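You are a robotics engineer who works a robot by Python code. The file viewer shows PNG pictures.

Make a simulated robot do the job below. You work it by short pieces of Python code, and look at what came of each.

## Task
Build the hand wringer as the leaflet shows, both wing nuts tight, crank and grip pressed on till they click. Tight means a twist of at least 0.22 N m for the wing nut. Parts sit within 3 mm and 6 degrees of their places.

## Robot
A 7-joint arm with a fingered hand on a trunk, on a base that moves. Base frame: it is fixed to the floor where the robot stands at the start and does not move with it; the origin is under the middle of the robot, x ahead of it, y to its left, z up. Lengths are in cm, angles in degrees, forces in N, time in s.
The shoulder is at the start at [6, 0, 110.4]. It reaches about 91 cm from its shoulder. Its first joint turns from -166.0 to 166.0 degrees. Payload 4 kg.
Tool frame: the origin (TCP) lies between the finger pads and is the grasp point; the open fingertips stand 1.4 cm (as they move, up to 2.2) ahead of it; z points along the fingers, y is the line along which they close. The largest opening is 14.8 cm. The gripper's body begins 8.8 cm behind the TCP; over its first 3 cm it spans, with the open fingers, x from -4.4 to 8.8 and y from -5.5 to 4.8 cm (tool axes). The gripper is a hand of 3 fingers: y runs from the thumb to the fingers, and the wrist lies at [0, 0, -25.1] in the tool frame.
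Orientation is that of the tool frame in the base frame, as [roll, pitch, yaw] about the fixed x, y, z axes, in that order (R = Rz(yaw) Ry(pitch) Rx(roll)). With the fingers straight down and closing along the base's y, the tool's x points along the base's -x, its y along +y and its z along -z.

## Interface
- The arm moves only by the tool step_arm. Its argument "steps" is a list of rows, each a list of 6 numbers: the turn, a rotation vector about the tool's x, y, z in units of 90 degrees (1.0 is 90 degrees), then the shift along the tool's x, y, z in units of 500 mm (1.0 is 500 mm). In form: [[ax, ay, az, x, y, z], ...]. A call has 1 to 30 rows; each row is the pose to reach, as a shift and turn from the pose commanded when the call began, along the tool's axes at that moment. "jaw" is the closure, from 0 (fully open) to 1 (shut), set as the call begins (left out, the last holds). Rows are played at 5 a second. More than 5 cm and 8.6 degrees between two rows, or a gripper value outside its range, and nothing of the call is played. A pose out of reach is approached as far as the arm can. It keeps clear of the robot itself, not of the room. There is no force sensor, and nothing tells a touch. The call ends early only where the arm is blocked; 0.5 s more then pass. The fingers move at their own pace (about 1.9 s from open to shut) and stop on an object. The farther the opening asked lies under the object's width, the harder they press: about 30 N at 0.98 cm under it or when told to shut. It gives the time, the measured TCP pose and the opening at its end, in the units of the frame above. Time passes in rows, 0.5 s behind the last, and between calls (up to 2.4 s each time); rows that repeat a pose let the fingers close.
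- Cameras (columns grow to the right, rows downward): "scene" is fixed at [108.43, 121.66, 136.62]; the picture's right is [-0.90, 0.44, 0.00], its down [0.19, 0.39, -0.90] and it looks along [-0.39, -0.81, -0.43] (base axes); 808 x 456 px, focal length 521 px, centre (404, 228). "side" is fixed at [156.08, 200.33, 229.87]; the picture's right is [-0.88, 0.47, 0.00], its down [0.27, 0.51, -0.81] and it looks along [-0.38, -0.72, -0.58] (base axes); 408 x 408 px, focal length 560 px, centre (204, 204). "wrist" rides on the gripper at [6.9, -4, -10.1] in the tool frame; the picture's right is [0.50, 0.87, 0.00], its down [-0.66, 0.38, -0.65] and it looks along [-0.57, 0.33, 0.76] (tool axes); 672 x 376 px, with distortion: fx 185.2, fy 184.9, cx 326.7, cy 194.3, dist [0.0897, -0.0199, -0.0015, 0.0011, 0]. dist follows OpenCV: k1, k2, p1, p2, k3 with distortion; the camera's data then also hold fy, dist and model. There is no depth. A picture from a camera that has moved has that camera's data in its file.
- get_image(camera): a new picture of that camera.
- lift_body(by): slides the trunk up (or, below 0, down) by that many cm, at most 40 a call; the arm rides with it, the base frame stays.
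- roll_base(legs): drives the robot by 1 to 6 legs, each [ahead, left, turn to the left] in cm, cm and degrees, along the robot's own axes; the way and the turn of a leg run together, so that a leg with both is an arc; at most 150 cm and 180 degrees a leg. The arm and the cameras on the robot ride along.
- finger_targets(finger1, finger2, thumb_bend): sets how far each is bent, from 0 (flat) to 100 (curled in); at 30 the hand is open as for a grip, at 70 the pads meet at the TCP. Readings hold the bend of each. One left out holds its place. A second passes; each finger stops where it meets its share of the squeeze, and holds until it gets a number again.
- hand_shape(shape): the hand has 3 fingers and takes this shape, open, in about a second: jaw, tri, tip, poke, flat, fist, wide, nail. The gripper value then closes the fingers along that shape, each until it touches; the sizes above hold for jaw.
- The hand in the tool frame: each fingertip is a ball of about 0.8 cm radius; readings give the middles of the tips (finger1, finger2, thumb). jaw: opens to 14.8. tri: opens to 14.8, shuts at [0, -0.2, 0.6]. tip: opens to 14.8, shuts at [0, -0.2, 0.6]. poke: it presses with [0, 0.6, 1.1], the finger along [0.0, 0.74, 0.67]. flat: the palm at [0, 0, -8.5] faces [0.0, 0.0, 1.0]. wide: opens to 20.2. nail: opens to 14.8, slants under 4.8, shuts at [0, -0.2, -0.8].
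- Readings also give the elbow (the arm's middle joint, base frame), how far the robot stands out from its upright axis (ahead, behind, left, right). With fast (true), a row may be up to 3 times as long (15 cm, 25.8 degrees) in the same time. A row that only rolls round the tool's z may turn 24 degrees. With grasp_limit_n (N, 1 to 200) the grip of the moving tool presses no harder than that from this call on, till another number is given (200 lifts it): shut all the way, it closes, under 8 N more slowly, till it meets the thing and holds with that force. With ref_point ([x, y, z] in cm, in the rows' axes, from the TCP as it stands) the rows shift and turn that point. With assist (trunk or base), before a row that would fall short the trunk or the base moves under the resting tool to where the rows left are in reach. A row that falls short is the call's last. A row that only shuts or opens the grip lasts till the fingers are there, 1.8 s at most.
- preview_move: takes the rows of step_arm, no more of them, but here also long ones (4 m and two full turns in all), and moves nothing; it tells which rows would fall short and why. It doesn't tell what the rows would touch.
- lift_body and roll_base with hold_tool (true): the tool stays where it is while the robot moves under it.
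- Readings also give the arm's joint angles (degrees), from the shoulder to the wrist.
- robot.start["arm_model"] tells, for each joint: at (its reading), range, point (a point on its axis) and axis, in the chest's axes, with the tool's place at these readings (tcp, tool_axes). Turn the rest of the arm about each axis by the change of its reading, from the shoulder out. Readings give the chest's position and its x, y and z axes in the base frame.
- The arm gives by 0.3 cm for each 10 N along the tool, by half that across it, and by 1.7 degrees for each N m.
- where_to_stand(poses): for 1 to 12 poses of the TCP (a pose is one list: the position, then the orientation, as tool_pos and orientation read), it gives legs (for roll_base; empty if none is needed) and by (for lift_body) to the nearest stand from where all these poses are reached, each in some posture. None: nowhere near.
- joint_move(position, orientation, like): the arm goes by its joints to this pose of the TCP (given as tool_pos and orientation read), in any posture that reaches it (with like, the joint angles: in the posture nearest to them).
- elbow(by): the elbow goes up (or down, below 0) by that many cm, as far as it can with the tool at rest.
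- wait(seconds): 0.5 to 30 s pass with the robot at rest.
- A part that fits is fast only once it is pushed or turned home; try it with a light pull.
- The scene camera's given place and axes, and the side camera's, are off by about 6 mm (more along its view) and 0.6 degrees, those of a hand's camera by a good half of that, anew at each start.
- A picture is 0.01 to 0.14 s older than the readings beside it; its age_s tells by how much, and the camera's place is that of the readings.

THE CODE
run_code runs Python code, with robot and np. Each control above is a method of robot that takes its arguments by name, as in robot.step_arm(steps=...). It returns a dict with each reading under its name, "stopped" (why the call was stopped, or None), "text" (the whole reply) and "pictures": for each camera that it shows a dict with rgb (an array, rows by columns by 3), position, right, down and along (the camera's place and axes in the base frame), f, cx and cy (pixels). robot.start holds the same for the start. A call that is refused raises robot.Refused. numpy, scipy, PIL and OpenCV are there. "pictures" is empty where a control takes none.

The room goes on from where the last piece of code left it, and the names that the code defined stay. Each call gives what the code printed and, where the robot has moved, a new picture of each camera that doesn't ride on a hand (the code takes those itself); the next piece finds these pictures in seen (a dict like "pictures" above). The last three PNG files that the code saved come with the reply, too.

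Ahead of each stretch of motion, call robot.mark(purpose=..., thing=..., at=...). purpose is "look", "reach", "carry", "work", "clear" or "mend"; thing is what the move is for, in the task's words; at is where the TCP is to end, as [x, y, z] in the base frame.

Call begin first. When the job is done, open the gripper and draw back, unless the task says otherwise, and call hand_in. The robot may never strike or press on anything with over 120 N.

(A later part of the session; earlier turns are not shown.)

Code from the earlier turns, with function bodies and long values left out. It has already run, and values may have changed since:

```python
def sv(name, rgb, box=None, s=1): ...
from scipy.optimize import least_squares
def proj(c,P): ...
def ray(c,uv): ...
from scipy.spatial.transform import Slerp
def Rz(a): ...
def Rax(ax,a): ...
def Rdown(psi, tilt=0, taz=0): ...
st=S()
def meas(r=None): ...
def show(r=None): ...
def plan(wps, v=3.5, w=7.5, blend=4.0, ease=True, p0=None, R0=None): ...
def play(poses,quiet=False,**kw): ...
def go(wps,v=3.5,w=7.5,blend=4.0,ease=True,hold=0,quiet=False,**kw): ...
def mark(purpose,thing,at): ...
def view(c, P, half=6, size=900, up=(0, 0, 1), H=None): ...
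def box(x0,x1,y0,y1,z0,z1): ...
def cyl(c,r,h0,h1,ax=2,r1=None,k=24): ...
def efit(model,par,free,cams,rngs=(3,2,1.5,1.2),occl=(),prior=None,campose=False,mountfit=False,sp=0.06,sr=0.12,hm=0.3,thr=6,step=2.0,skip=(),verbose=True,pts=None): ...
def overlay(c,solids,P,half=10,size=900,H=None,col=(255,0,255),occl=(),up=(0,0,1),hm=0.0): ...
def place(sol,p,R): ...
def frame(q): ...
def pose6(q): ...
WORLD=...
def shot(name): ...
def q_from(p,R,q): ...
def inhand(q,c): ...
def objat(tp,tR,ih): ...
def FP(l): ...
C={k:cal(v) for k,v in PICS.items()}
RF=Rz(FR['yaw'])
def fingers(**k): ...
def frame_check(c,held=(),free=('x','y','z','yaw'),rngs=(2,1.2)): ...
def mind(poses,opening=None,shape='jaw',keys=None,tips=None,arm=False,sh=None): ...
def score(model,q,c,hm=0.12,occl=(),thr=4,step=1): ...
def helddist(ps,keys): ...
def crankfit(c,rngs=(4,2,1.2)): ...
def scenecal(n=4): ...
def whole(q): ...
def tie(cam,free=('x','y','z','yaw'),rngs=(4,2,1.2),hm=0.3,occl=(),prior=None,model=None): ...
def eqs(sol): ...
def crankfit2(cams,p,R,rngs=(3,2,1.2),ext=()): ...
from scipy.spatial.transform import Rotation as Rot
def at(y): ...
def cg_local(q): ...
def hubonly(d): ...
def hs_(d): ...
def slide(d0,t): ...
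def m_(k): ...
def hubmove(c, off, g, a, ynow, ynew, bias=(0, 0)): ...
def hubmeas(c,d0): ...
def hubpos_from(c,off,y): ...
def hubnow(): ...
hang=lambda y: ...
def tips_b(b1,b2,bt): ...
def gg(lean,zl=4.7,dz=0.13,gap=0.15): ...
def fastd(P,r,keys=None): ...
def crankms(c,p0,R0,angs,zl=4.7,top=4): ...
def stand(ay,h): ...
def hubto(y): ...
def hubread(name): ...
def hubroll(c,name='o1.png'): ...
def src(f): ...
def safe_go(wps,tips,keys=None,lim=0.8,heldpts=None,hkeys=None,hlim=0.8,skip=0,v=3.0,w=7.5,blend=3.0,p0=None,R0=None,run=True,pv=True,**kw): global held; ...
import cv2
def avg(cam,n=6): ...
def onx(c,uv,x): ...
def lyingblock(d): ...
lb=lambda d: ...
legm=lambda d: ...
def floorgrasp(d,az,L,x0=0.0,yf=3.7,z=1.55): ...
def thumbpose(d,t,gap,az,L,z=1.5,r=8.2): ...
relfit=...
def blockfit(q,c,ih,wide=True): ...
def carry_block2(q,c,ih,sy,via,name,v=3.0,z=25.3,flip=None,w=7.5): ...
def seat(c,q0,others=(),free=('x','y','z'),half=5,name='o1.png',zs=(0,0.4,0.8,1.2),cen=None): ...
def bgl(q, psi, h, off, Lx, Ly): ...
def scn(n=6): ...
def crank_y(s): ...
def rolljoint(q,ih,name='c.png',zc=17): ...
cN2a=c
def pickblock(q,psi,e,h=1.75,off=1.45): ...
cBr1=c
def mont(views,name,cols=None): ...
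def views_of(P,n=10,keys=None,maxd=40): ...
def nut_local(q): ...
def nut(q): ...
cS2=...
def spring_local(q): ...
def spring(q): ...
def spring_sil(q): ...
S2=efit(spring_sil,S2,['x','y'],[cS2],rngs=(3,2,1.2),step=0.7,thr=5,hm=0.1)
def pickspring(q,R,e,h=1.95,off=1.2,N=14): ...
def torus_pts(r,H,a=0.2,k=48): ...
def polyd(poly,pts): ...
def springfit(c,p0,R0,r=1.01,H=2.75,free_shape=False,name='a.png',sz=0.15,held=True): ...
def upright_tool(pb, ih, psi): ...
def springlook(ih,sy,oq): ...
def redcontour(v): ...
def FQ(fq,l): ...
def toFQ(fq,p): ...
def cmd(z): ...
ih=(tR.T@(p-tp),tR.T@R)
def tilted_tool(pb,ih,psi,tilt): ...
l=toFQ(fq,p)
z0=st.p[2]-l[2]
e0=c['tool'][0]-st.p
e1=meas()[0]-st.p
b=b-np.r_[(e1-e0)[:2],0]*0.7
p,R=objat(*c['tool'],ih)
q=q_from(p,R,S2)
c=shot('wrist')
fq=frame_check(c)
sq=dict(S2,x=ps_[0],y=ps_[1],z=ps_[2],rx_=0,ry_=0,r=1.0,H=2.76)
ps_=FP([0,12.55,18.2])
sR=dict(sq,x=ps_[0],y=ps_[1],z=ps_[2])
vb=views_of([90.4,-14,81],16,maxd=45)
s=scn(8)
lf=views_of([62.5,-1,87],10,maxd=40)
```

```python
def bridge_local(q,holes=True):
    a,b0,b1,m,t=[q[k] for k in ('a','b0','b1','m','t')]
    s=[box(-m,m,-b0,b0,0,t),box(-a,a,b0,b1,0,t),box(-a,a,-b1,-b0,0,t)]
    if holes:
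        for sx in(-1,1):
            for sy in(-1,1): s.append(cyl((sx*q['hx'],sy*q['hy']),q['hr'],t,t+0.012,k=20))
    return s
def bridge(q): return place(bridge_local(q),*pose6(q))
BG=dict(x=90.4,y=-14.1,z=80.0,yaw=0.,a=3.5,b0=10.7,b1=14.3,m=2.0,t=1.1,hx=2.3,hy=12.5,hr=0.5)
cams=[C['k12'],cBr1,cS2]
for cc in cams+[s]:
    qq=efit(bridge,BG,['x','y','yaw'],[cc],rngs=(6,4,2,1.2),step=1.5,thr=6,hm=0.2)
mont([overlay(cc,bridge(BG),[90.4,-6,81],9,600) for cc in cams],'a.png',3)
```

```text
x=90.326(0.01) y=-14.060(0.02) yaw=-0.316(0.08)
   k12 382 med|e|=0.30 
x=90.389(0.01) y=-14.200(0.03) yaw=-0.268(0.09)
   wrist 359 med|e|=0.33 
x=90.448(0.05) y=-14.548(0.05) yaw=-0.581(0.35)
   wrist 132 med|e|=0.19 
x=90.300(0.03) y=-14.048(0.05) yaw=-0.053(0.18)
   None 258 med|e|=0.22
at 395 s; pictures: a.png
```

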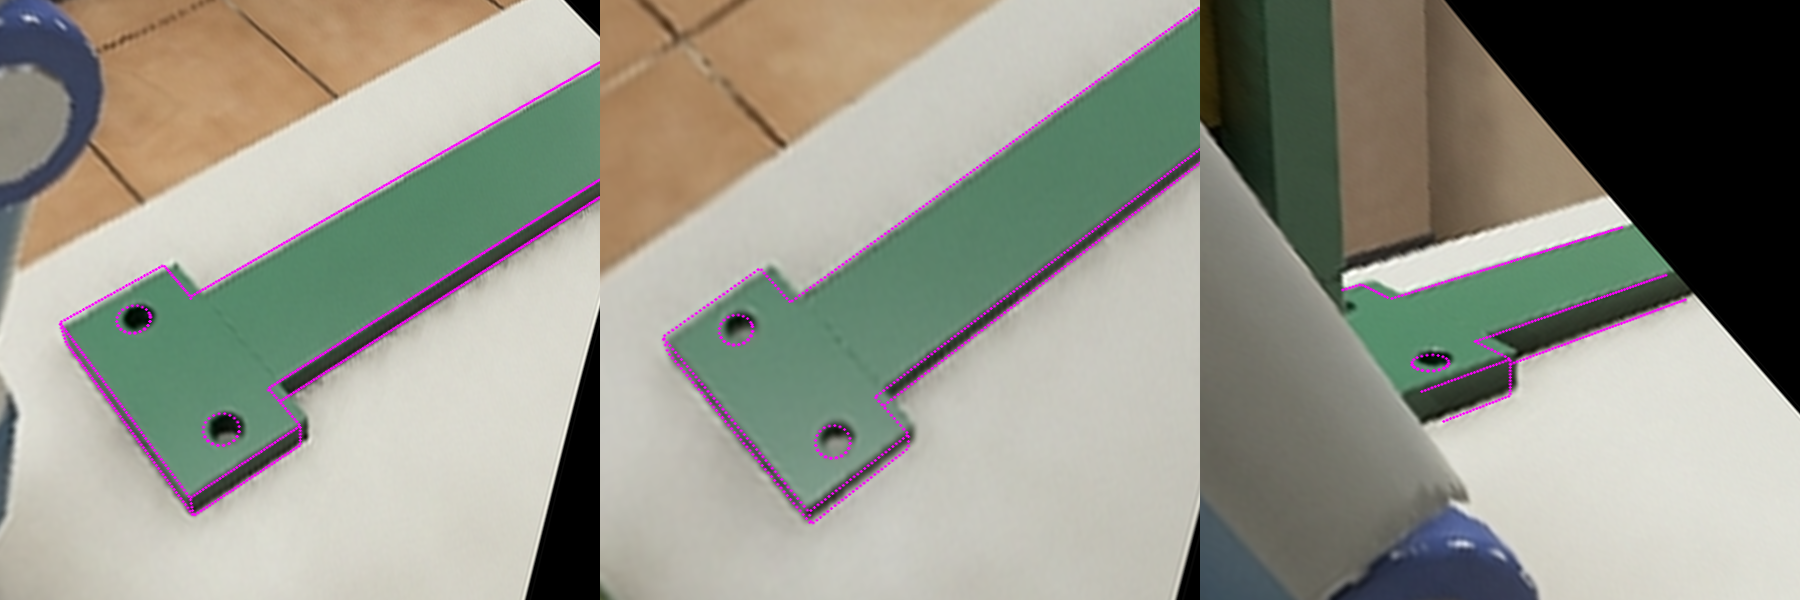

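```python
BG.update(x=90.35,y=-14.15,yaw=-0.3,b0=10.35,b1=14.4,a=3.45,m=1.95,t=1.15)
cams=[C['k12'],C['k11'],cBr1,cS2,C['y2r']]
r_=efit(bridge,BG,['x','y','yaw'],cams,rngs=(5,3),step=1.5,thr=6,hm=0.2,campose=True,sp=0.12)
r_=efit(bridge,r_[0],['x','y','yaw','a','b0','b1','m','t','hr'],r_[1],rngs=(3,2,1.5,1.2),step=1.5,thr=6,hm=0.2,campose=True,sp=0.12)
BG=r_[0]
mont([overlay(cc,bridge(BG),[90.4,-3,81],6,600) for cc in r_[1]]+[overlay(s,bridge(BG),[90.4,-14,81],11,600)],'a.png',3)
```

```text
x=90.302(0.07) y=-14.043(0.06) yaw=-0.170(0.07)
   k12 425 med|e|=0.19 [-0.03  0.07  0.04  0.05 -0.03  0.02]
   k11 422 med|e|=0.31 [ 0.03 -0.05 -0.21  0.1   0.08  0.03]
   wrist 396 med|e|=0.33 [ 0.08 -0.01 -0.15  0.11  0.05  0.  ]
   wrist 125 med|e|=0.21 [-0.07  0.06 -0.06 -0.04 -0.01  0.02]
   y2r 335 med|e|=0.21 [-0.01 -0.06 -0.24  0.22  0.07 -0.08]
x=90.388(0.07) y=-14.216(0.06) yaw=-0.121(0.07) a=3.381(0.01) b0=10.526(0.02) b1=14.513(0.02) m=1.951(0.01) t=1.182(0.02) hr=0.477(0.01)
   k12 422 med|e|=0.10 [ 0.09  0.03  0.03  0.02 -0.02 -0.01]
   k11 406 med|e|=0.10 [-0.03 -0.05 -0.05 -0.01  0.01  0.04]
   wrist 378 med|e|=0.10 [ 0.01  0.01  0.01  0.01 -0.03  0.01]
   wrist 129 med|e|=0.22 [-0.01  0.07 -0.   -0.01 -0.02  0.02]
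   y2r 327 med|e|=0.12 [-0.06 -0.06 -0.08  0.03  0.01 -0.05]
at 395 s; pictures: a.png
```

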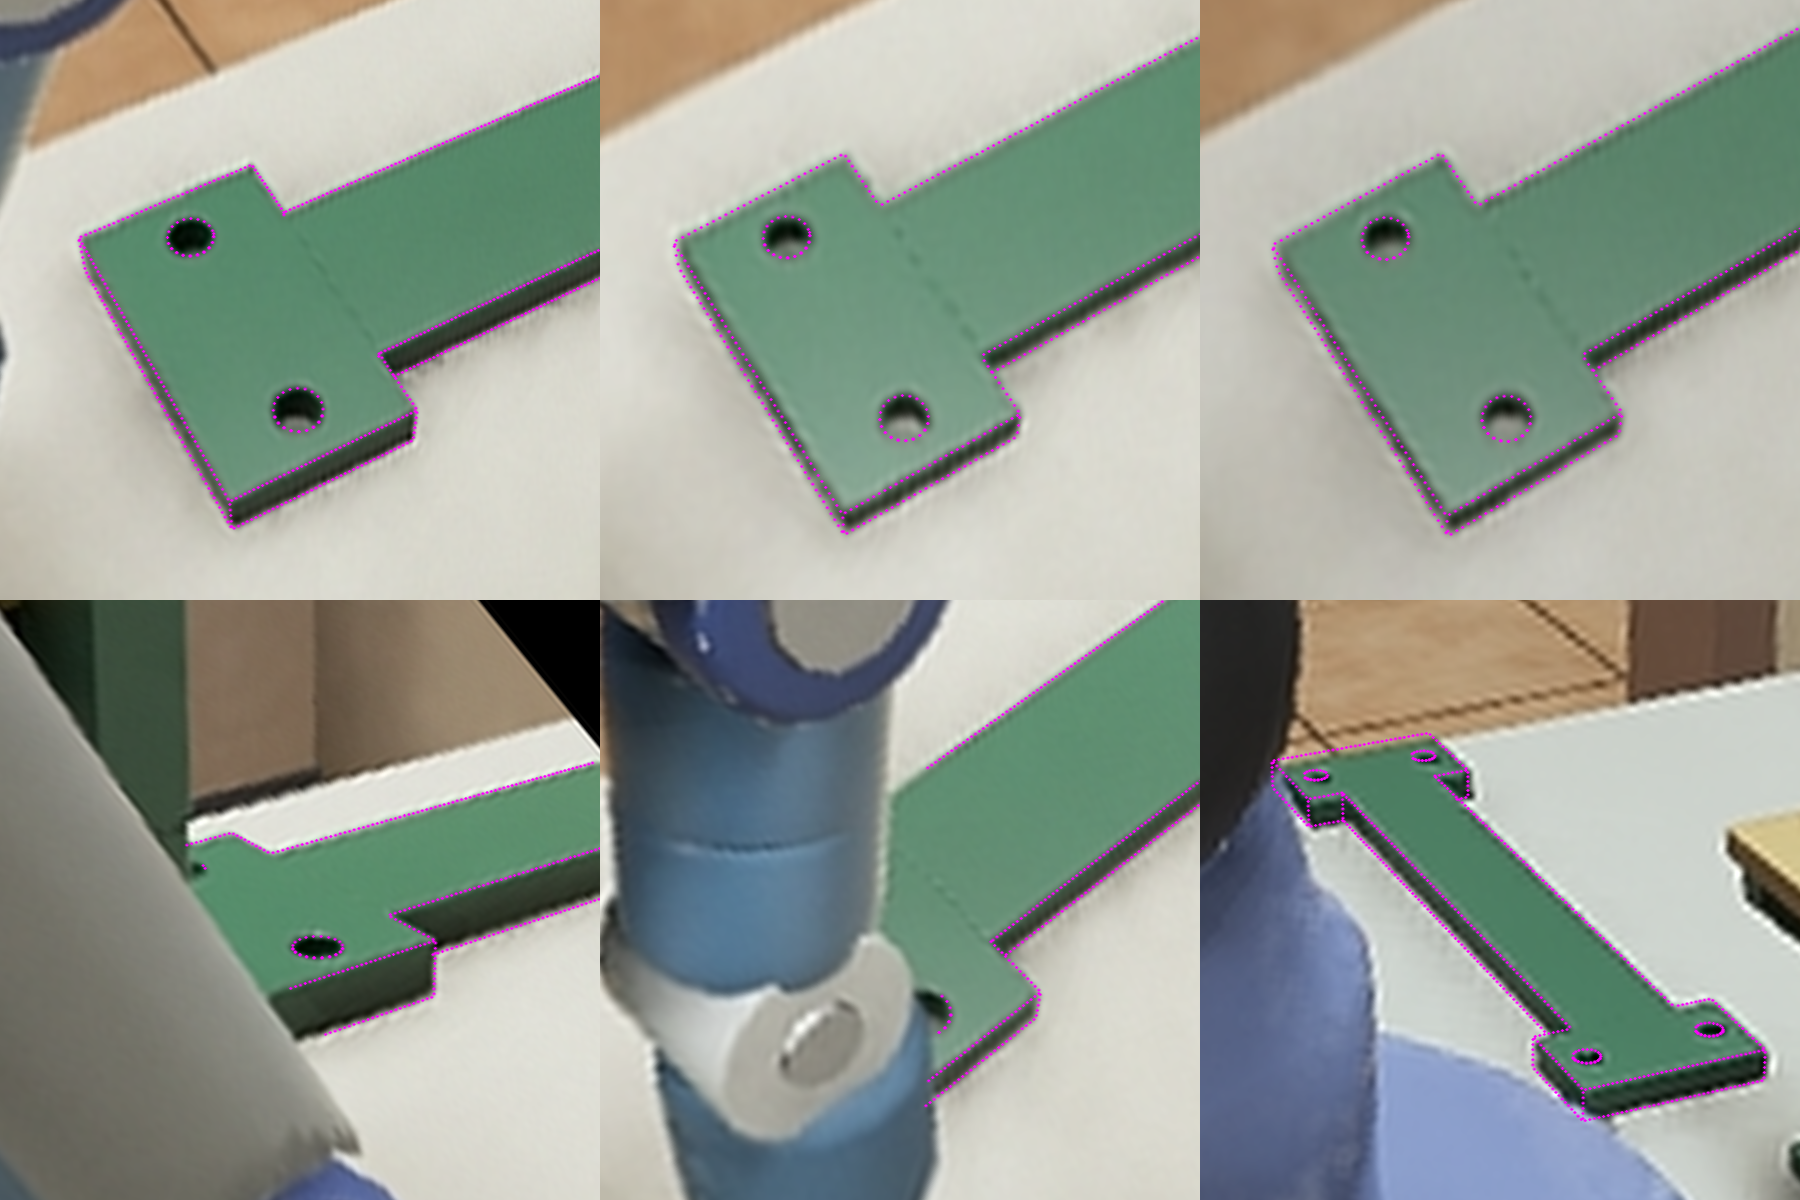

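```python
WORLD['bridge']=place(bridge_local(BG,False),*pose6(BG))
tips=tips_b(50,50,50)
def bridgegrasp(q,off=1.1,zt=80.84):
    R=Rdown(q['yaw']+90); return np.array([q['x'],q['y'],zt+0.6])+R[:,1]*off,R
pg,Rg=bridgegrasp(BG)
sl=Slerp([0,1],Rot.from_matrix([st.R,Rg]))
wps=[(st.p+[0,0,8.0],st.R),(np.array([86.0,16,109.5]),sl(0.35).as_matrix()),(np.array([89,-2,107]),sl(0.75).as_matrix()),(pg+[0,1.5,13],Rg),(pg+[0,0,4.5],Rg)]
ps=plan(wps,v=4.2,blend=4)
for k in ['frame','in_blue','in_sL','in_sR','board','bridge','leaflet']: print(k,mind(ps[3:],tips=tips,keys=[k],arm=True),mind(ps[:3],tips=tips,keys=[k],arm=True))
mark('reach','top bar',pg)
if safe_go(wps,tips,lim=0.8,v=4.2,blend=4,jaw=0.628):
    print(st.last['fingertips'])
    c=shot('wrist'); cB0=c
    q=efit(bridge,BG,['x','y','yaw'],[c],rngs=(5,3,2,1.2),step=1.5,thr=5,hm=0.2)
    sv('a.png',overlay(c,bridge(q),[q['x'],q['y']+4,81],14,1000,hm=0.1)['rgb'])
    sv('b.png',c['rgb'][::-1,::-1],s=2)
```

```text
frame (3.71, 'frame', 'f1distal') (1.75, 'frame', 'f2distal')
in_blue (9.14, 'in_blue', 'f2distal') (3.53, 'in_blue', 'thumbdistal')
in_sL (6.11, 'in_sL', 'f1distal') (18.35, 'in_sL', 'thumbmid')
in_sR (7.31, 'in_sR', 'f2distal') (2.54, 'in_sR', 'thumbdistal')
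board (10.66, 'board', 'f2distal') (8.33, 'board', 'f2distal')
bridge (3.54, 'bridge', 'f2distal') (34.9, 'bridge', 'thumbdistal')
leaflet (19.53, 'leaflet', 'f1distal') (22.42, 'leaflet', 'camera')
19 rows; hand (1.75, 'frame', 'f2distal') held None
every row is in reach
t=399.6 T-pos [ 89.68 -14.48  86.24] err [ 0.39 -0.26  0.3 ] rot err [-0.3 -0.2 -0.2] open 7.42 bend [50.0, 50.0, 50.0] J [-20.1, 54.4, 50.6, 96.3, -50.0, 54.5, 90.1] stopped: None
[[3.91, 2.31, 0.6], [-3.94, 2.28, 0.6], [0.03, -4.57, 0.62]]
x=90.519(0.01) y=-14.184(0.02) yaw=-0.077(0.05)
   wrist 566 med|e|=0.37
at 400 s; pictures: scene, side, a.png, b.png
```

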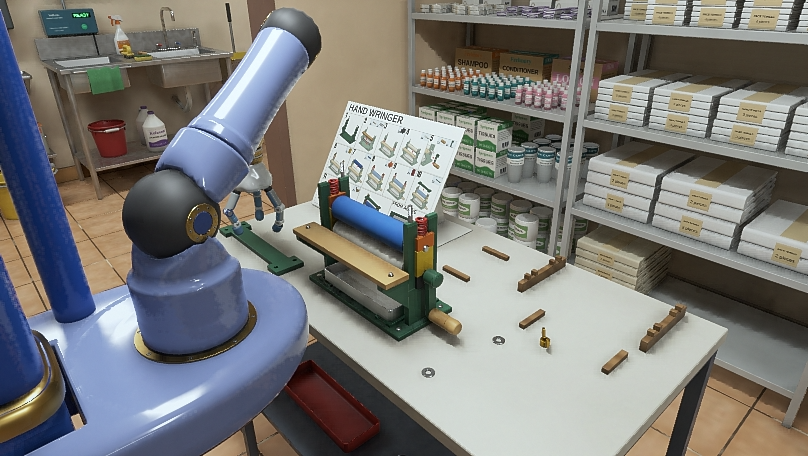

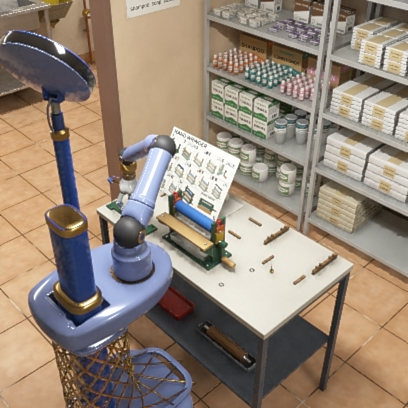

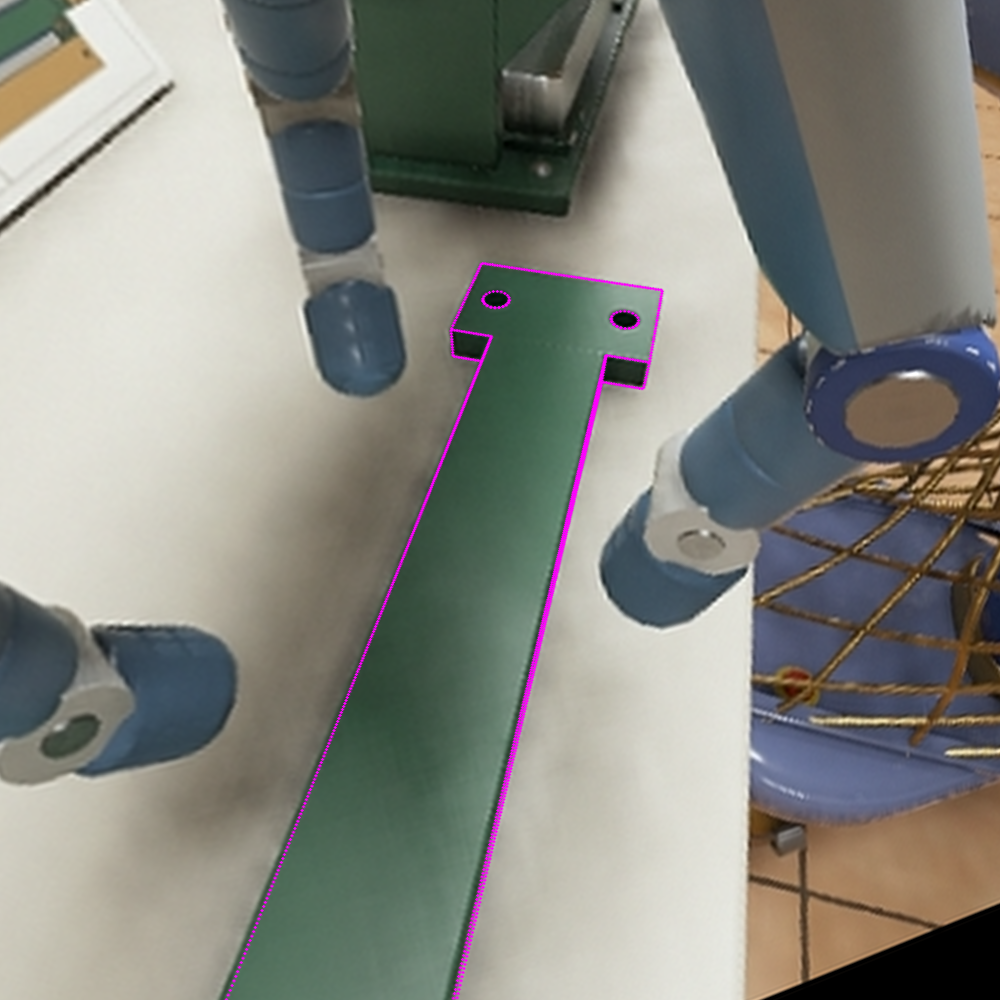

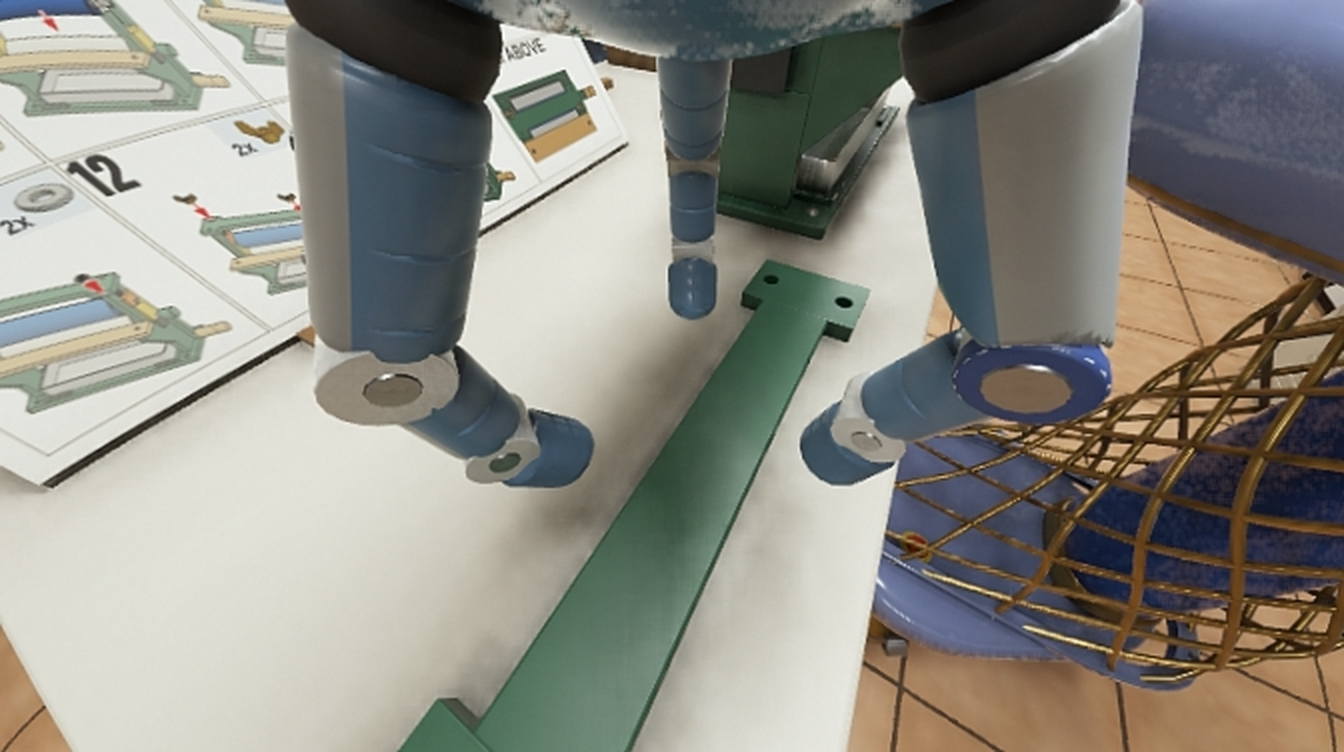

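```python
q=efit(bridge,q,['x','y','z','yaw'],[c],rngs=(2,1.2),step=1.5,thr=5,hm=0.2)
print(c['tool'][0]-st.p)
pg,Rg=bridgegrasp(q,zt=q['z']+0.84)
e=(c['tool'][0]-st.p)*0.8
dR=st.R@c['tool'][1].T
go([(pg-e,dR@Rg)],v=1.5,grasp_limit_n=18); print('off target',(meas()[0]-pg).round(2)); print(st.last['fingertips'])
c=shot('wrist'); q=efit(bridge,q,['x','y','z','yaw','rx_','ry_'],[c],rngs=(3,2,1.2),step=1.5,thr=5,hm=0.2,prior=dict(rx_=0.15,ry_=0.15)); ih=inhand(q,c); print(ih[0].round(2),Rot.from_matrix(ih[1]).as_euler('xyz',degrees=True).round(2))
sv('a.png',overlay(c,bridge(q),[q['x'],q['y']+3,81],11,1000,hm=0.1)['rgb'])
```

```text
x=90.501(0.01) y=-14.263(0.01) z=80.093(0.02) yaw=-0.291(0.05)
   wrist 606 med|e|=0.35 
[ 0.371 -0.272  0.393]
t=400.9 T-pos [ 89.35 -14.12  81.54] err [ 0.24 -0.08  0.32] rot err [-0.1  0.  -0. ] open 7.42 bend [50.0, 50.0, 50.0] J [-22.7, 58.4, 45.8, 96.0, -53.2, 50.0, 91.9] stopped: None
off target [-0.05  0.14  0.01]
[[3.91, 2.31, 0.6], [-3.94, 2.28, 0.6], [0.03, -4.57, 0.62]]
Traceback (most recent call last):
  File "code246", line 7, in <module>
    c=shot('wrist'); q=efit(bridge,q,['x','y','z','yaw','rx_','ry_'],[c],rngs=(3,2,1.2),step=1.5,thr=5,hm=0.2,prior=dict(rx_=0.15,ry_=0.15)); ih=inhand(q,c); print(ih[0].round(2),Rot.from_matrix(ih[1]).as_euler('xyz',degrees=True).round(2))
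                       ~~~~^^^^^^^^^^^^^^^^^^^^^^^^^^^^^^^^^^^^^^^^^^^^^^^^^^^^^^^^^^^^^^^^^^^^^^^^^^^^^^^^^^^^^^^^^^^^^^^^^^^^^^^^^^^^^^^^^
  File "code30", line 89, in efit
    x=np.r_[[par[k] for k in free],np.zeros(6*nc if campose else 0),np.zeros(6 if mountfit else 0)]; x0=x.copy()
             ~~~^^^
KeyError: 'rx_'
at 401 s; pictures: scene, side
```

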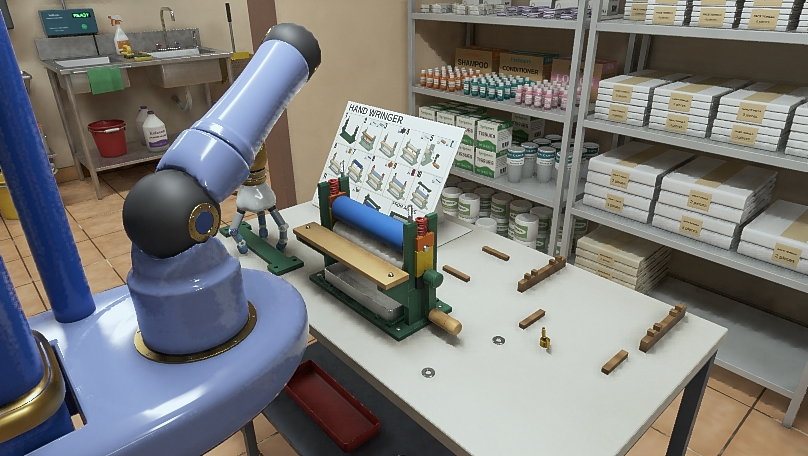

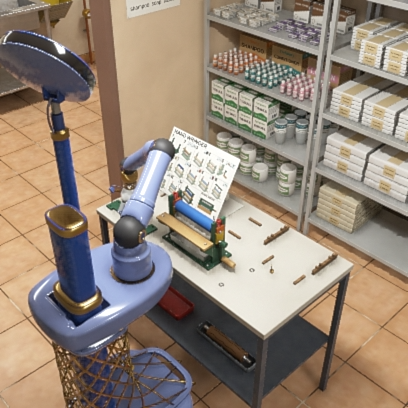

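```python
q.update(rx_=0.,ry_=0.); cB1=c
q=efit(bridge,q,['x','y','z','yaw','rx_','ry_'],[c],rngs=(3,2,1.2),step=1.5,thr=5,hm=0.2,prior=dict(rx_=0.3,ry_=0.3)); ih=inhand(q,c); print(ih[0].round(2),Rot.from_matrix(ih[1]).as_euler('xyz',degrees=True).round(2))
r_=efit(bridge,q,['x','y','yaw','m','a','b0','b1','t','hr'],[cB0,cB1,C['k12'],cBr1],rngs=(3,2,1.2),step=1.5,thr=5,hm=0.2,campose=True,sp=0.12)
sv('a.png',overlay(c,bridge(q),[q['x'],q['y']+3,81],11,1000,hm=0.1)['rgb'])
```

```text
x=90.350(0.01) y=-14.136(0.01) z=80.158(0.01) yaw=-0.119(0.05) rx_=-0.367(0.09) ry_=0.564(0.22)
   wrist 616 med|e|=0.29 
[-0.02 -1.07  1.46] [179.38  -0.43 -90.1 ]
x=90.393(0.06) y=-14.223(0.06) yaw=-0.160(0.07) m=1.975(0.00) a=3.390(0.01) b0=10.503(0.02) b1=14.495(0.02) t=1.142(0.02) hr=0.480(0.01)
   wrist 602 med|e|=0.21 [-0.11  0.01 -0.04  0.05 -0.05  0.04]
   wrist 617 med|e|=0.28 [ 0.04 -0.08 -0.03 -0.03 -0.08 -0.11]
   k12 425 med|e|=0.12 [ 0.08  0.03  0.09 -0.07 -0.04  0.06]
   wrist 376 med|e|=0.13 [-0.01  0.03  0.11 -0.08 -0.04  0.06]
at 401 s; pictures: a.png
```

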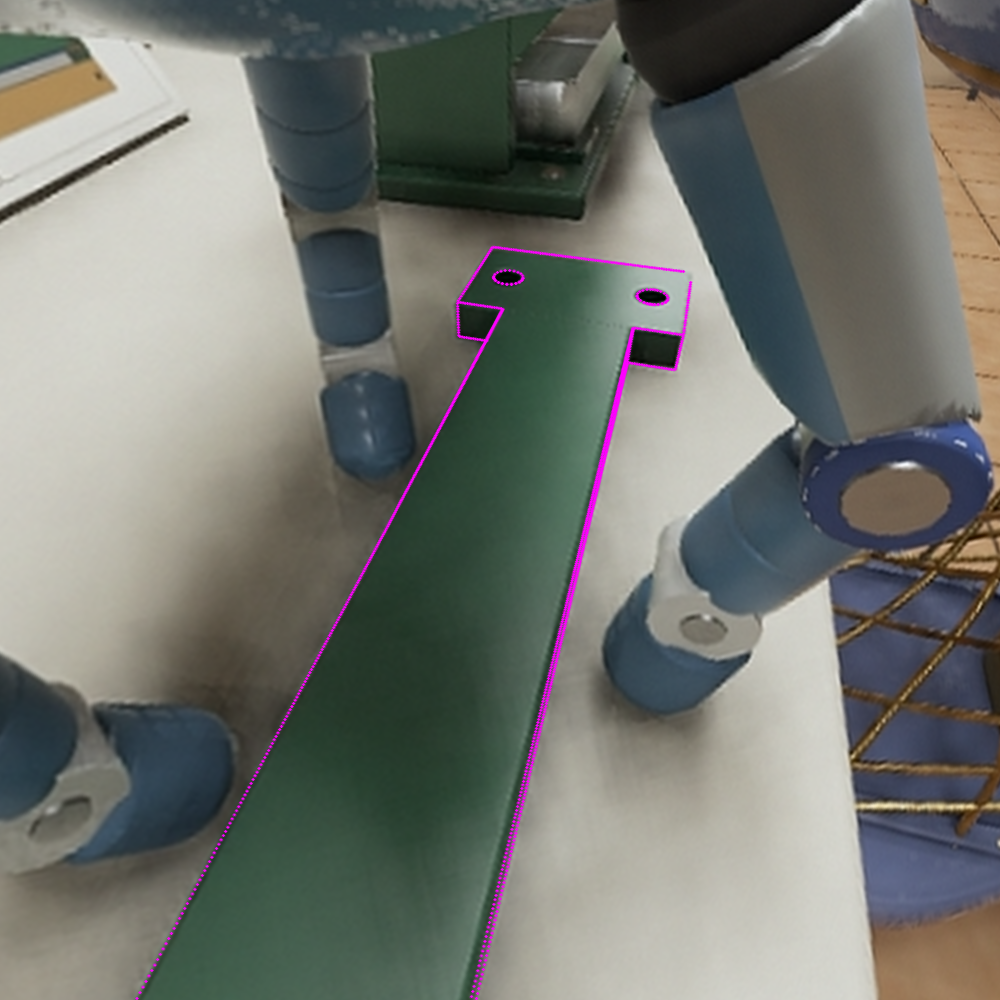

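```python
q.update(m=1.99,t=1.17,b0=10.5,b1=14.5,a=3.4,hr=0.48); BG=dict(q)
play([(st.p+[0,0,-0.1],st.R)],grasp_limit_n=18)
fingers(finger1=59,finger2=59,thumb_bend=62)
st.last=robot.wait(seconds=0.5); show(); print(st.last['fingertips'])
def bridgefit(q,c,ih,wide=True,occl=()):
    S=[(dx,0,0,0,b,0) for dx in(-0.3,0,0.3) for b in(-4,0,4)] if wide else [(0,0,0,0,0,0),(0,0,0,0.7,0,0),(0,0,0,-0.7,0,0)]
    pb,Rb=relfit(bridge_local(q),c,ih,S,pv=np.array([0,0,0.8]),rngs=(6,4,2,1.5) if wide else (4,2,1.5),occl=occl)
    q=q_from(pb,Rb,q); ih=inhand(q,c); print('in hand',ih[0].round(2),Rot.from_matrix(ih[1]).as_euler('xyz',degrees=True).round(2))
    return q,ih
c=shot('wrist'); q,ih=bridgefit(q,c,ih)
sv('a.png',overlay(c,bridge(q),[q['x'],q['y']+3,81],11,1000,hm=0.1)['rgb'])
```

```text
t=401.3 T-pos [ 89.35 -14.14  81.49] err [ 0.25 -0.1   0.37] rot err [-0.2  0.1 -0. ] open 7.42 bend [50.0, 50.0, 50.0] J [-22.8, 58.5, 45.7, 95.9, -53.3, 49.9, 92.0] stopped: None
t=402.5 T-pos [ 89.54 -14.13  81.66] err [ 0.44 -0.09  0.54] rot err [-0.2 -0.3  0.1] open 4.49 bend [53.0, 53.0, 61.0] J [-22.7, 58.5, 45.9, 95.9, -53.0, 50.1, 91.7] stopped: None
[[3.26, 2.3, 0.72], [-3.08, 2.27, 0.67], [-0.05, -2.8, 0.73]]
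t=403.0 T-pos [ 89.47 -14.14  81.63] err [ 0.36 -0.1   0.51] rot err [-0.3  0.1  0.1] open 4.5 bend [53.0, 53.0, 61.0] J [-22.7, 58.3, 45.7, 96.2, -53.4, 49.7, 92.1] stopped: None
[[3.14, 2.4, 0.78], [-3.11, 2.4, 0.72], [-0.05, -2.8, 0.73]]
0.4 {'x': -0.74, 'y': 0.09, 'z': 0.05, 'a': -0.29, 'b': -0.1, 'g': 0.55}
0.4 {'x': -0.74, 'y': 0.09, 'z': 0.05, 'a': -0.29, 'b': -0.1, 'g': 0.55}
0.4 {'x': -0.74, 'y': 0.09, 'z': 0.05, 'a': -0.3, 'b': -0.12, 'g': 0.55}
x=-0.740(0.01) y=0.087(0.01) z=0.046(0.01) a=-0.308(0.09) b=-0.139(0.25) g=0.572(0.05)
   wrist 757 med|e|=0.33 
in hand [-0.1  -0.33  1.41] [179.08  -0.3  -90.67]
at 403 s; pictures: scene, side, a.png
```

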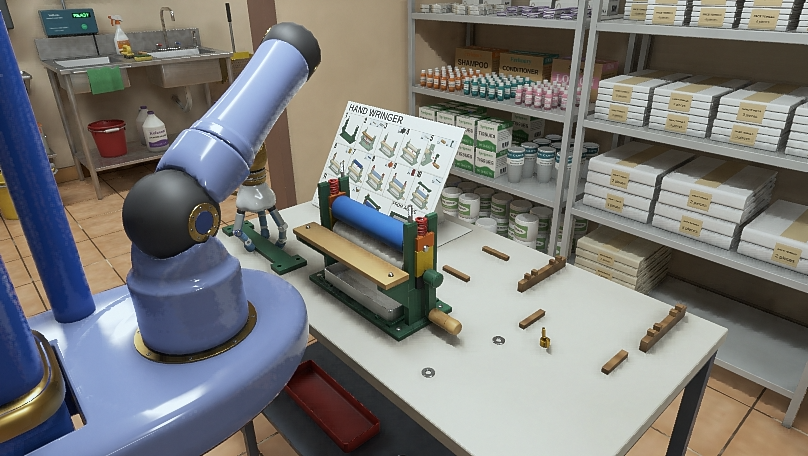

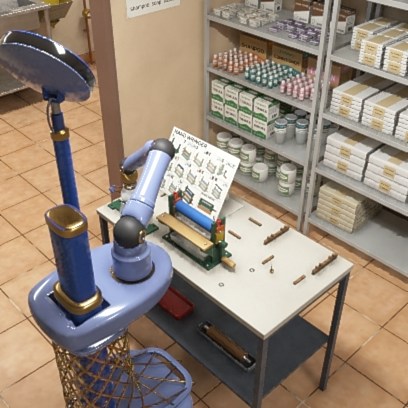

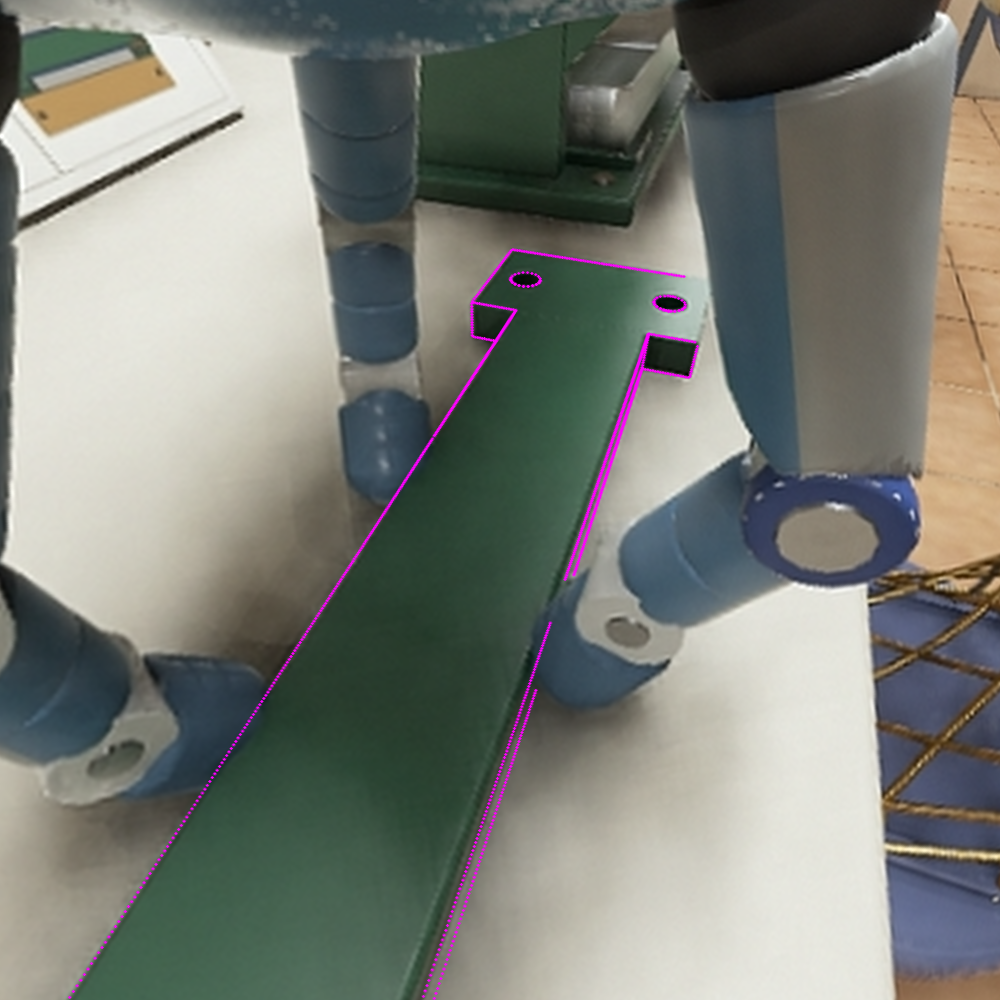

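```python
fingers(thumb_bend=65)
mark('carry','top bar',FP([-0.3,0,22.5]))
go([(st.p+[0,0,3.2],st.R)],v=1.3); print(st.last['fingertips'])
WORLD.pop('bridge',None)
c=shot('wrist'); q,ih=bridgefit(q,c,ih)
sv('a.png',overlay(c,bridge(q),[q['x'],q['y']+3,q['z']+1],11,1000,hm=0.1)['rgb'])
sv('b.png',view(c,[q['x'],q['y']+3,q['z']+1],11,1000)['rgb'])
```

```text
t=403.9 T-pos [ 89.49 -14.16  81.6 ] err [ 0.39 -0.12  0.48] rot err [-0.4 -0.4  0.2] open 4.5 bend [52.0, 53.0, 63.0] J [-22.4, 58.4, 46.1, 96.1, -53.0, 49.8, 91.5] stopped: None
[[3.23, 2.51, 0.66], [-3.18, 2.47, 0.63], [-0.03, -2.6, 0.82]]
t=405.1 T-pos [ 89.35 -14.07  84.62] err [ 0.25 -0.03  0.3 ] rot err [-0.4 -0.1  0.2] open 4.52 bend [52.0, 52.0, 64.0] J [-20.6, 55.7, 48.9, 96.4, -51.4, 53.0, 90.5] stopped: None
[[3.1, 2.57, 0.82], [-3.18, 2.47, 0.63], [0.02, -2.53, 0.9]]
0.53 {'x': -0.44, 'y': -0.21, 'z': -0.73, 'a': 2.82, 'b': 8.03, 'g': -1.74}
0.51 {'x': -0.31, 'y': -0.15, 'z': -0.37, 'a': 2.07, 'b': 1.61, 'g': -1.48}
0.51 {'x': -0.31, 'y': -0.15, 'z': -0.37, 'a': 2.06, 'b': 1.58, 'g': -1.48}
x=-0.438(0.01) y=-0.169(0.01) z=-0.746(0.02) a=2.551(0.12) b=8.844(0.33) g=-1.595(0.05)
   wrist 797 med|e|=0.21 
in hand [0.05 0.23 2.14] [-178.61   -9.19  -89.31]
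at 405 s; pictures: scene, side, a.png, b.png
```

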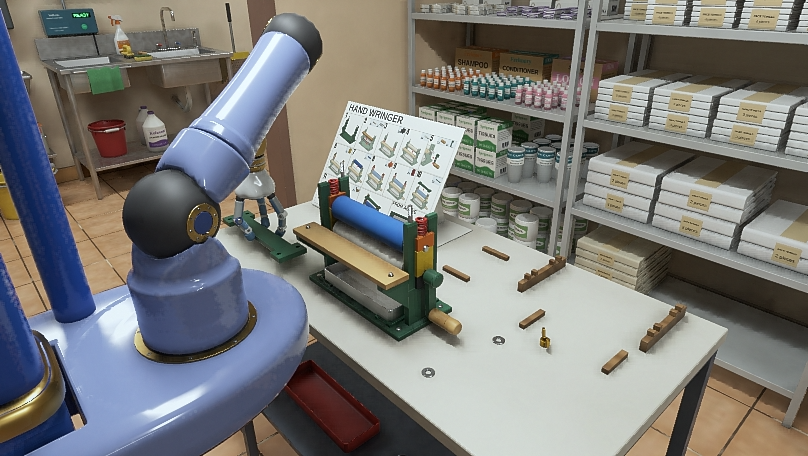

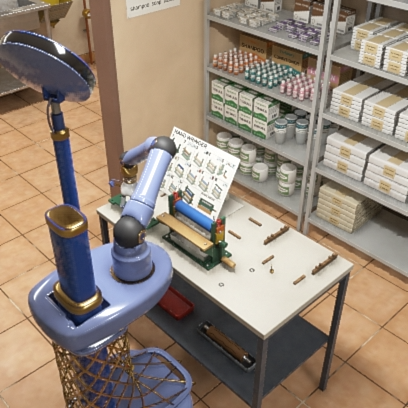

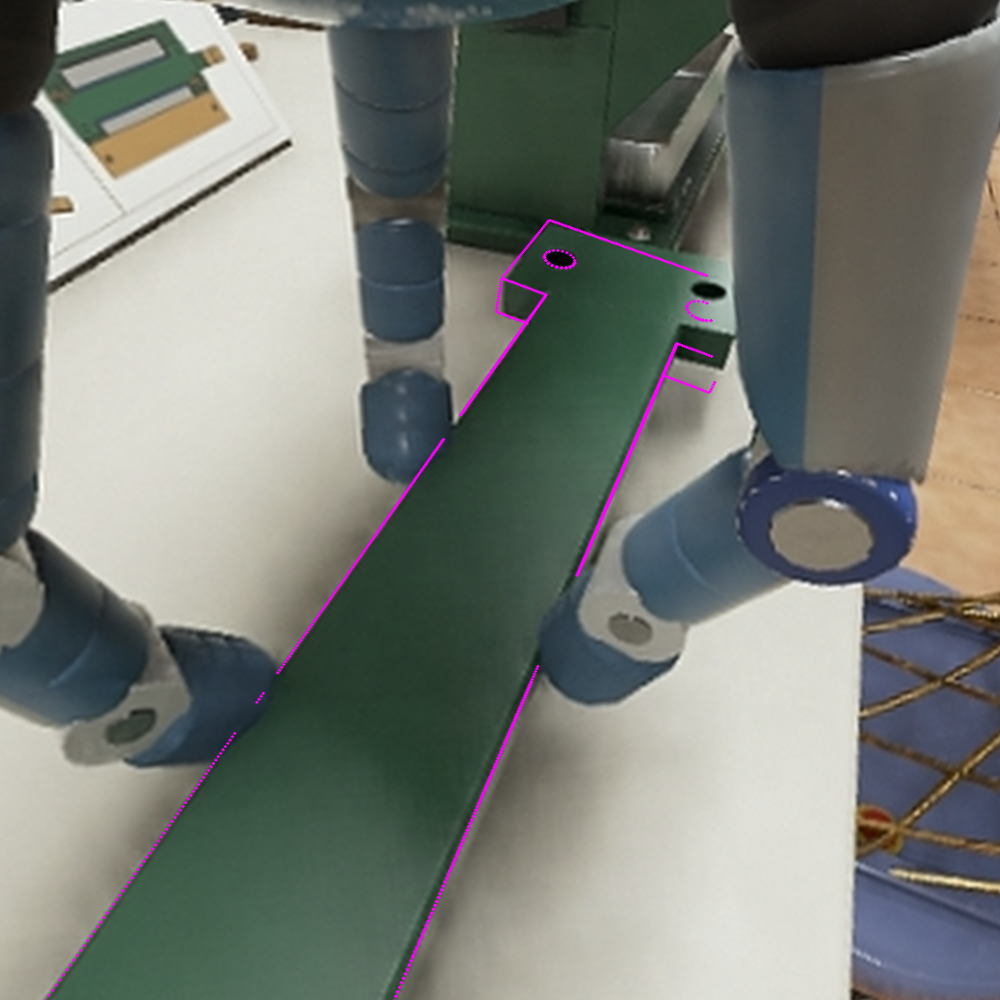

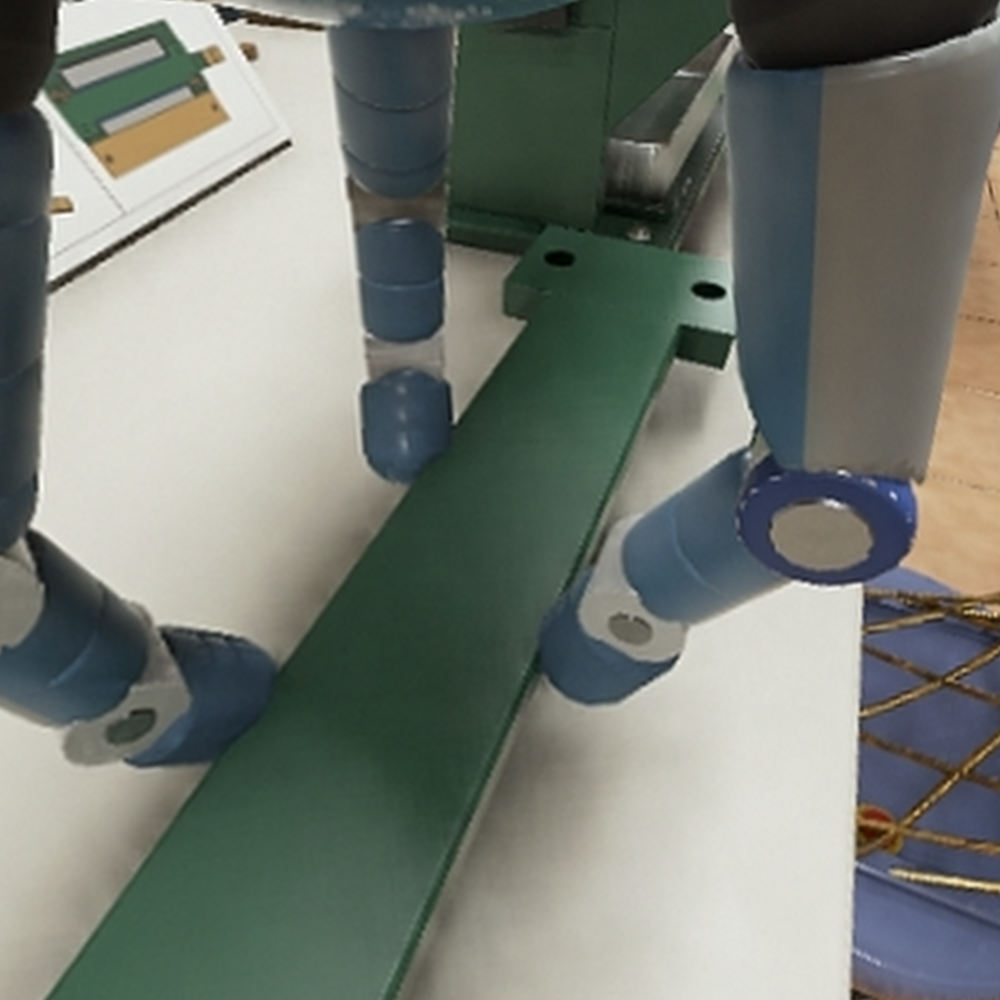

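```python
def holes_px(c,q,ih):
    p,R=objat(*c['tool'],ih); out=[]
    for sx in (-1,1):
        P=p+R@[sx*2.3,12.5,q['t']]; v=view(c,P,1.6,240); g=v['rgb'].astype(float).sum(2)/3
        thr=0.5*(g.min()+np.median(g[60:180,60:180])); m=(g<min(thr,g.min()+14)).astype(np.uint8)
        n,lab,stt,cen=cv2.connectedComponentsWithStats(m)
        ks=[k for k in range(1,n) if 500<stt[k,4]<4000 and stt[k,2]<95]
        k=min(ks,key=lambda k:g[lab==k].mean()+0.03*np.linalg.norm(cen[k]-120))
        d=ray(v,cen[k]); out.append(proj(c,np.array([v['position']+d*20])).ravel())
    return np.array(out)
def bridgefit2(q,c,ih,occl=(),verbose=True):
    uv=holes_px(c,q,ih); p0,R0=objat(*c['tool'],ih); sol=bridge_local(q); pv=np.array([0,0,0.8]); pw=p0+R0@pv
    def pr(d):
        R=R0@Rax((1,0,0),d['a'])@Rax((0,1,0),d['b'])@Rax((0,0,1),d['g']); return pw+R0@np.array([d['x'],d['y'],d['z']])-R@pv,R
    Hl=np.array([[-2.3,12.5,q['t']],[2.3,12.5,q['t']]]); mod=lambda d: place(sol,*pr(d)); out=[]
    for dx in (-0.3,0,0.3):
      for dz in (-0.3,0,0.3):
        def f(x):
            d=dict(zip('xyzabg',x)); p,R=pr(d); return np.r_[((proj(c,Hl@R.T+p)-uv)/0.15).ravel(),(x[:3]-[dx,0,dz])/[0.05,0.15,0.05],x[3:]/5]
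        x=least_squares(f,np.zeros(6)).x
        d=efit(mod,dict(zip('xyzabg',x)),tuple('xyzabg'),[c],rngs=(4,2.5,1.5),hm=0.1,step=1.5,thr=3,verbose=False,prior=dict(a=3,b=3,g=3,y=0.3),occl=occl)
        p,R=pr(d); eh=np.abs(proj(c,Hl@R.T+p)-uv).max(); out.append((score(mod,d,c)-0.1*eh,eh,d))
    out.sort(key=lambda a:-a[0])
    if verbose:
        for s_,eh,d in out[:4]: print(round(s_,2),round(eh,2),{k:round(float(v),2) for k,v in d.items()})
    d=efit(mod,out[0][2],tuple('xyzabg'),[c],rngs=(1.2,1.0),hm=0.1,step=1,thr=3,prior=dict(a=3,b=3,g=3),occl=occl,verbose=verbose)
    q=q_from(*pr(d),q); ih=inhand(q,c); print('in hand',ih[0].round(2),Rot.from_matrix(ih[1]).as_euler('xyz',degrees=True).round(2)); return q,ih
ih0=(np.array([0,-0.05,1.6]),Rdown(0).T@Rz(-90))
print(Rot.from_matrix(ih0[1]).as_euler('xyz',degrees=True))
q,ih=bridgefit2(q,c,ih0)
sv('a.png',overlay(c,bridge(q),[q['x'],q['y']+3,q['z']+1],11,1000,hm=0.1)['rgb'])
s=scn(); sv('b.png',overlay(s,bridge(q),[q['x'],q['y'],q['z']+1],13,900)['rgb'])
```

```text
[180.   0. -90.]
0.45 0.56 {'x': -0.03, 'y': -0.05, 'z': -0.17, 'a': 1.12, 'b': 1.89, 'g': -0.81}
0.45 0.59 {'x': -0.03, 'y': -0.05, 'z': -0.17, 'a': 1.12, 'b': 1.91, 'g': -0.81}
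0.41 0.19 {'x': 0.07, 'y': 0.12, 'z': -0.01, 'a': -0.09, 'b': 1.44, 'g': -0.1}
0.38 0.21 {'x': 0.08, 'y': 0.15, 'z': 0.01, 'a': -0.3, 'b': 1.59, 'g': 0.04}
x=-0.027(0.01) y=-0.056(0.01) z=-0.180(0.02) a=1.166(0.11) b=2.040(0.32) g=-0.849(0.06)
   wrist 784 med|e|=0.23 
in hand [0.04 0.01 1.78] [-178.86   -2.06  -89.19]
at 405 s; pictures: a.png, b.png
```

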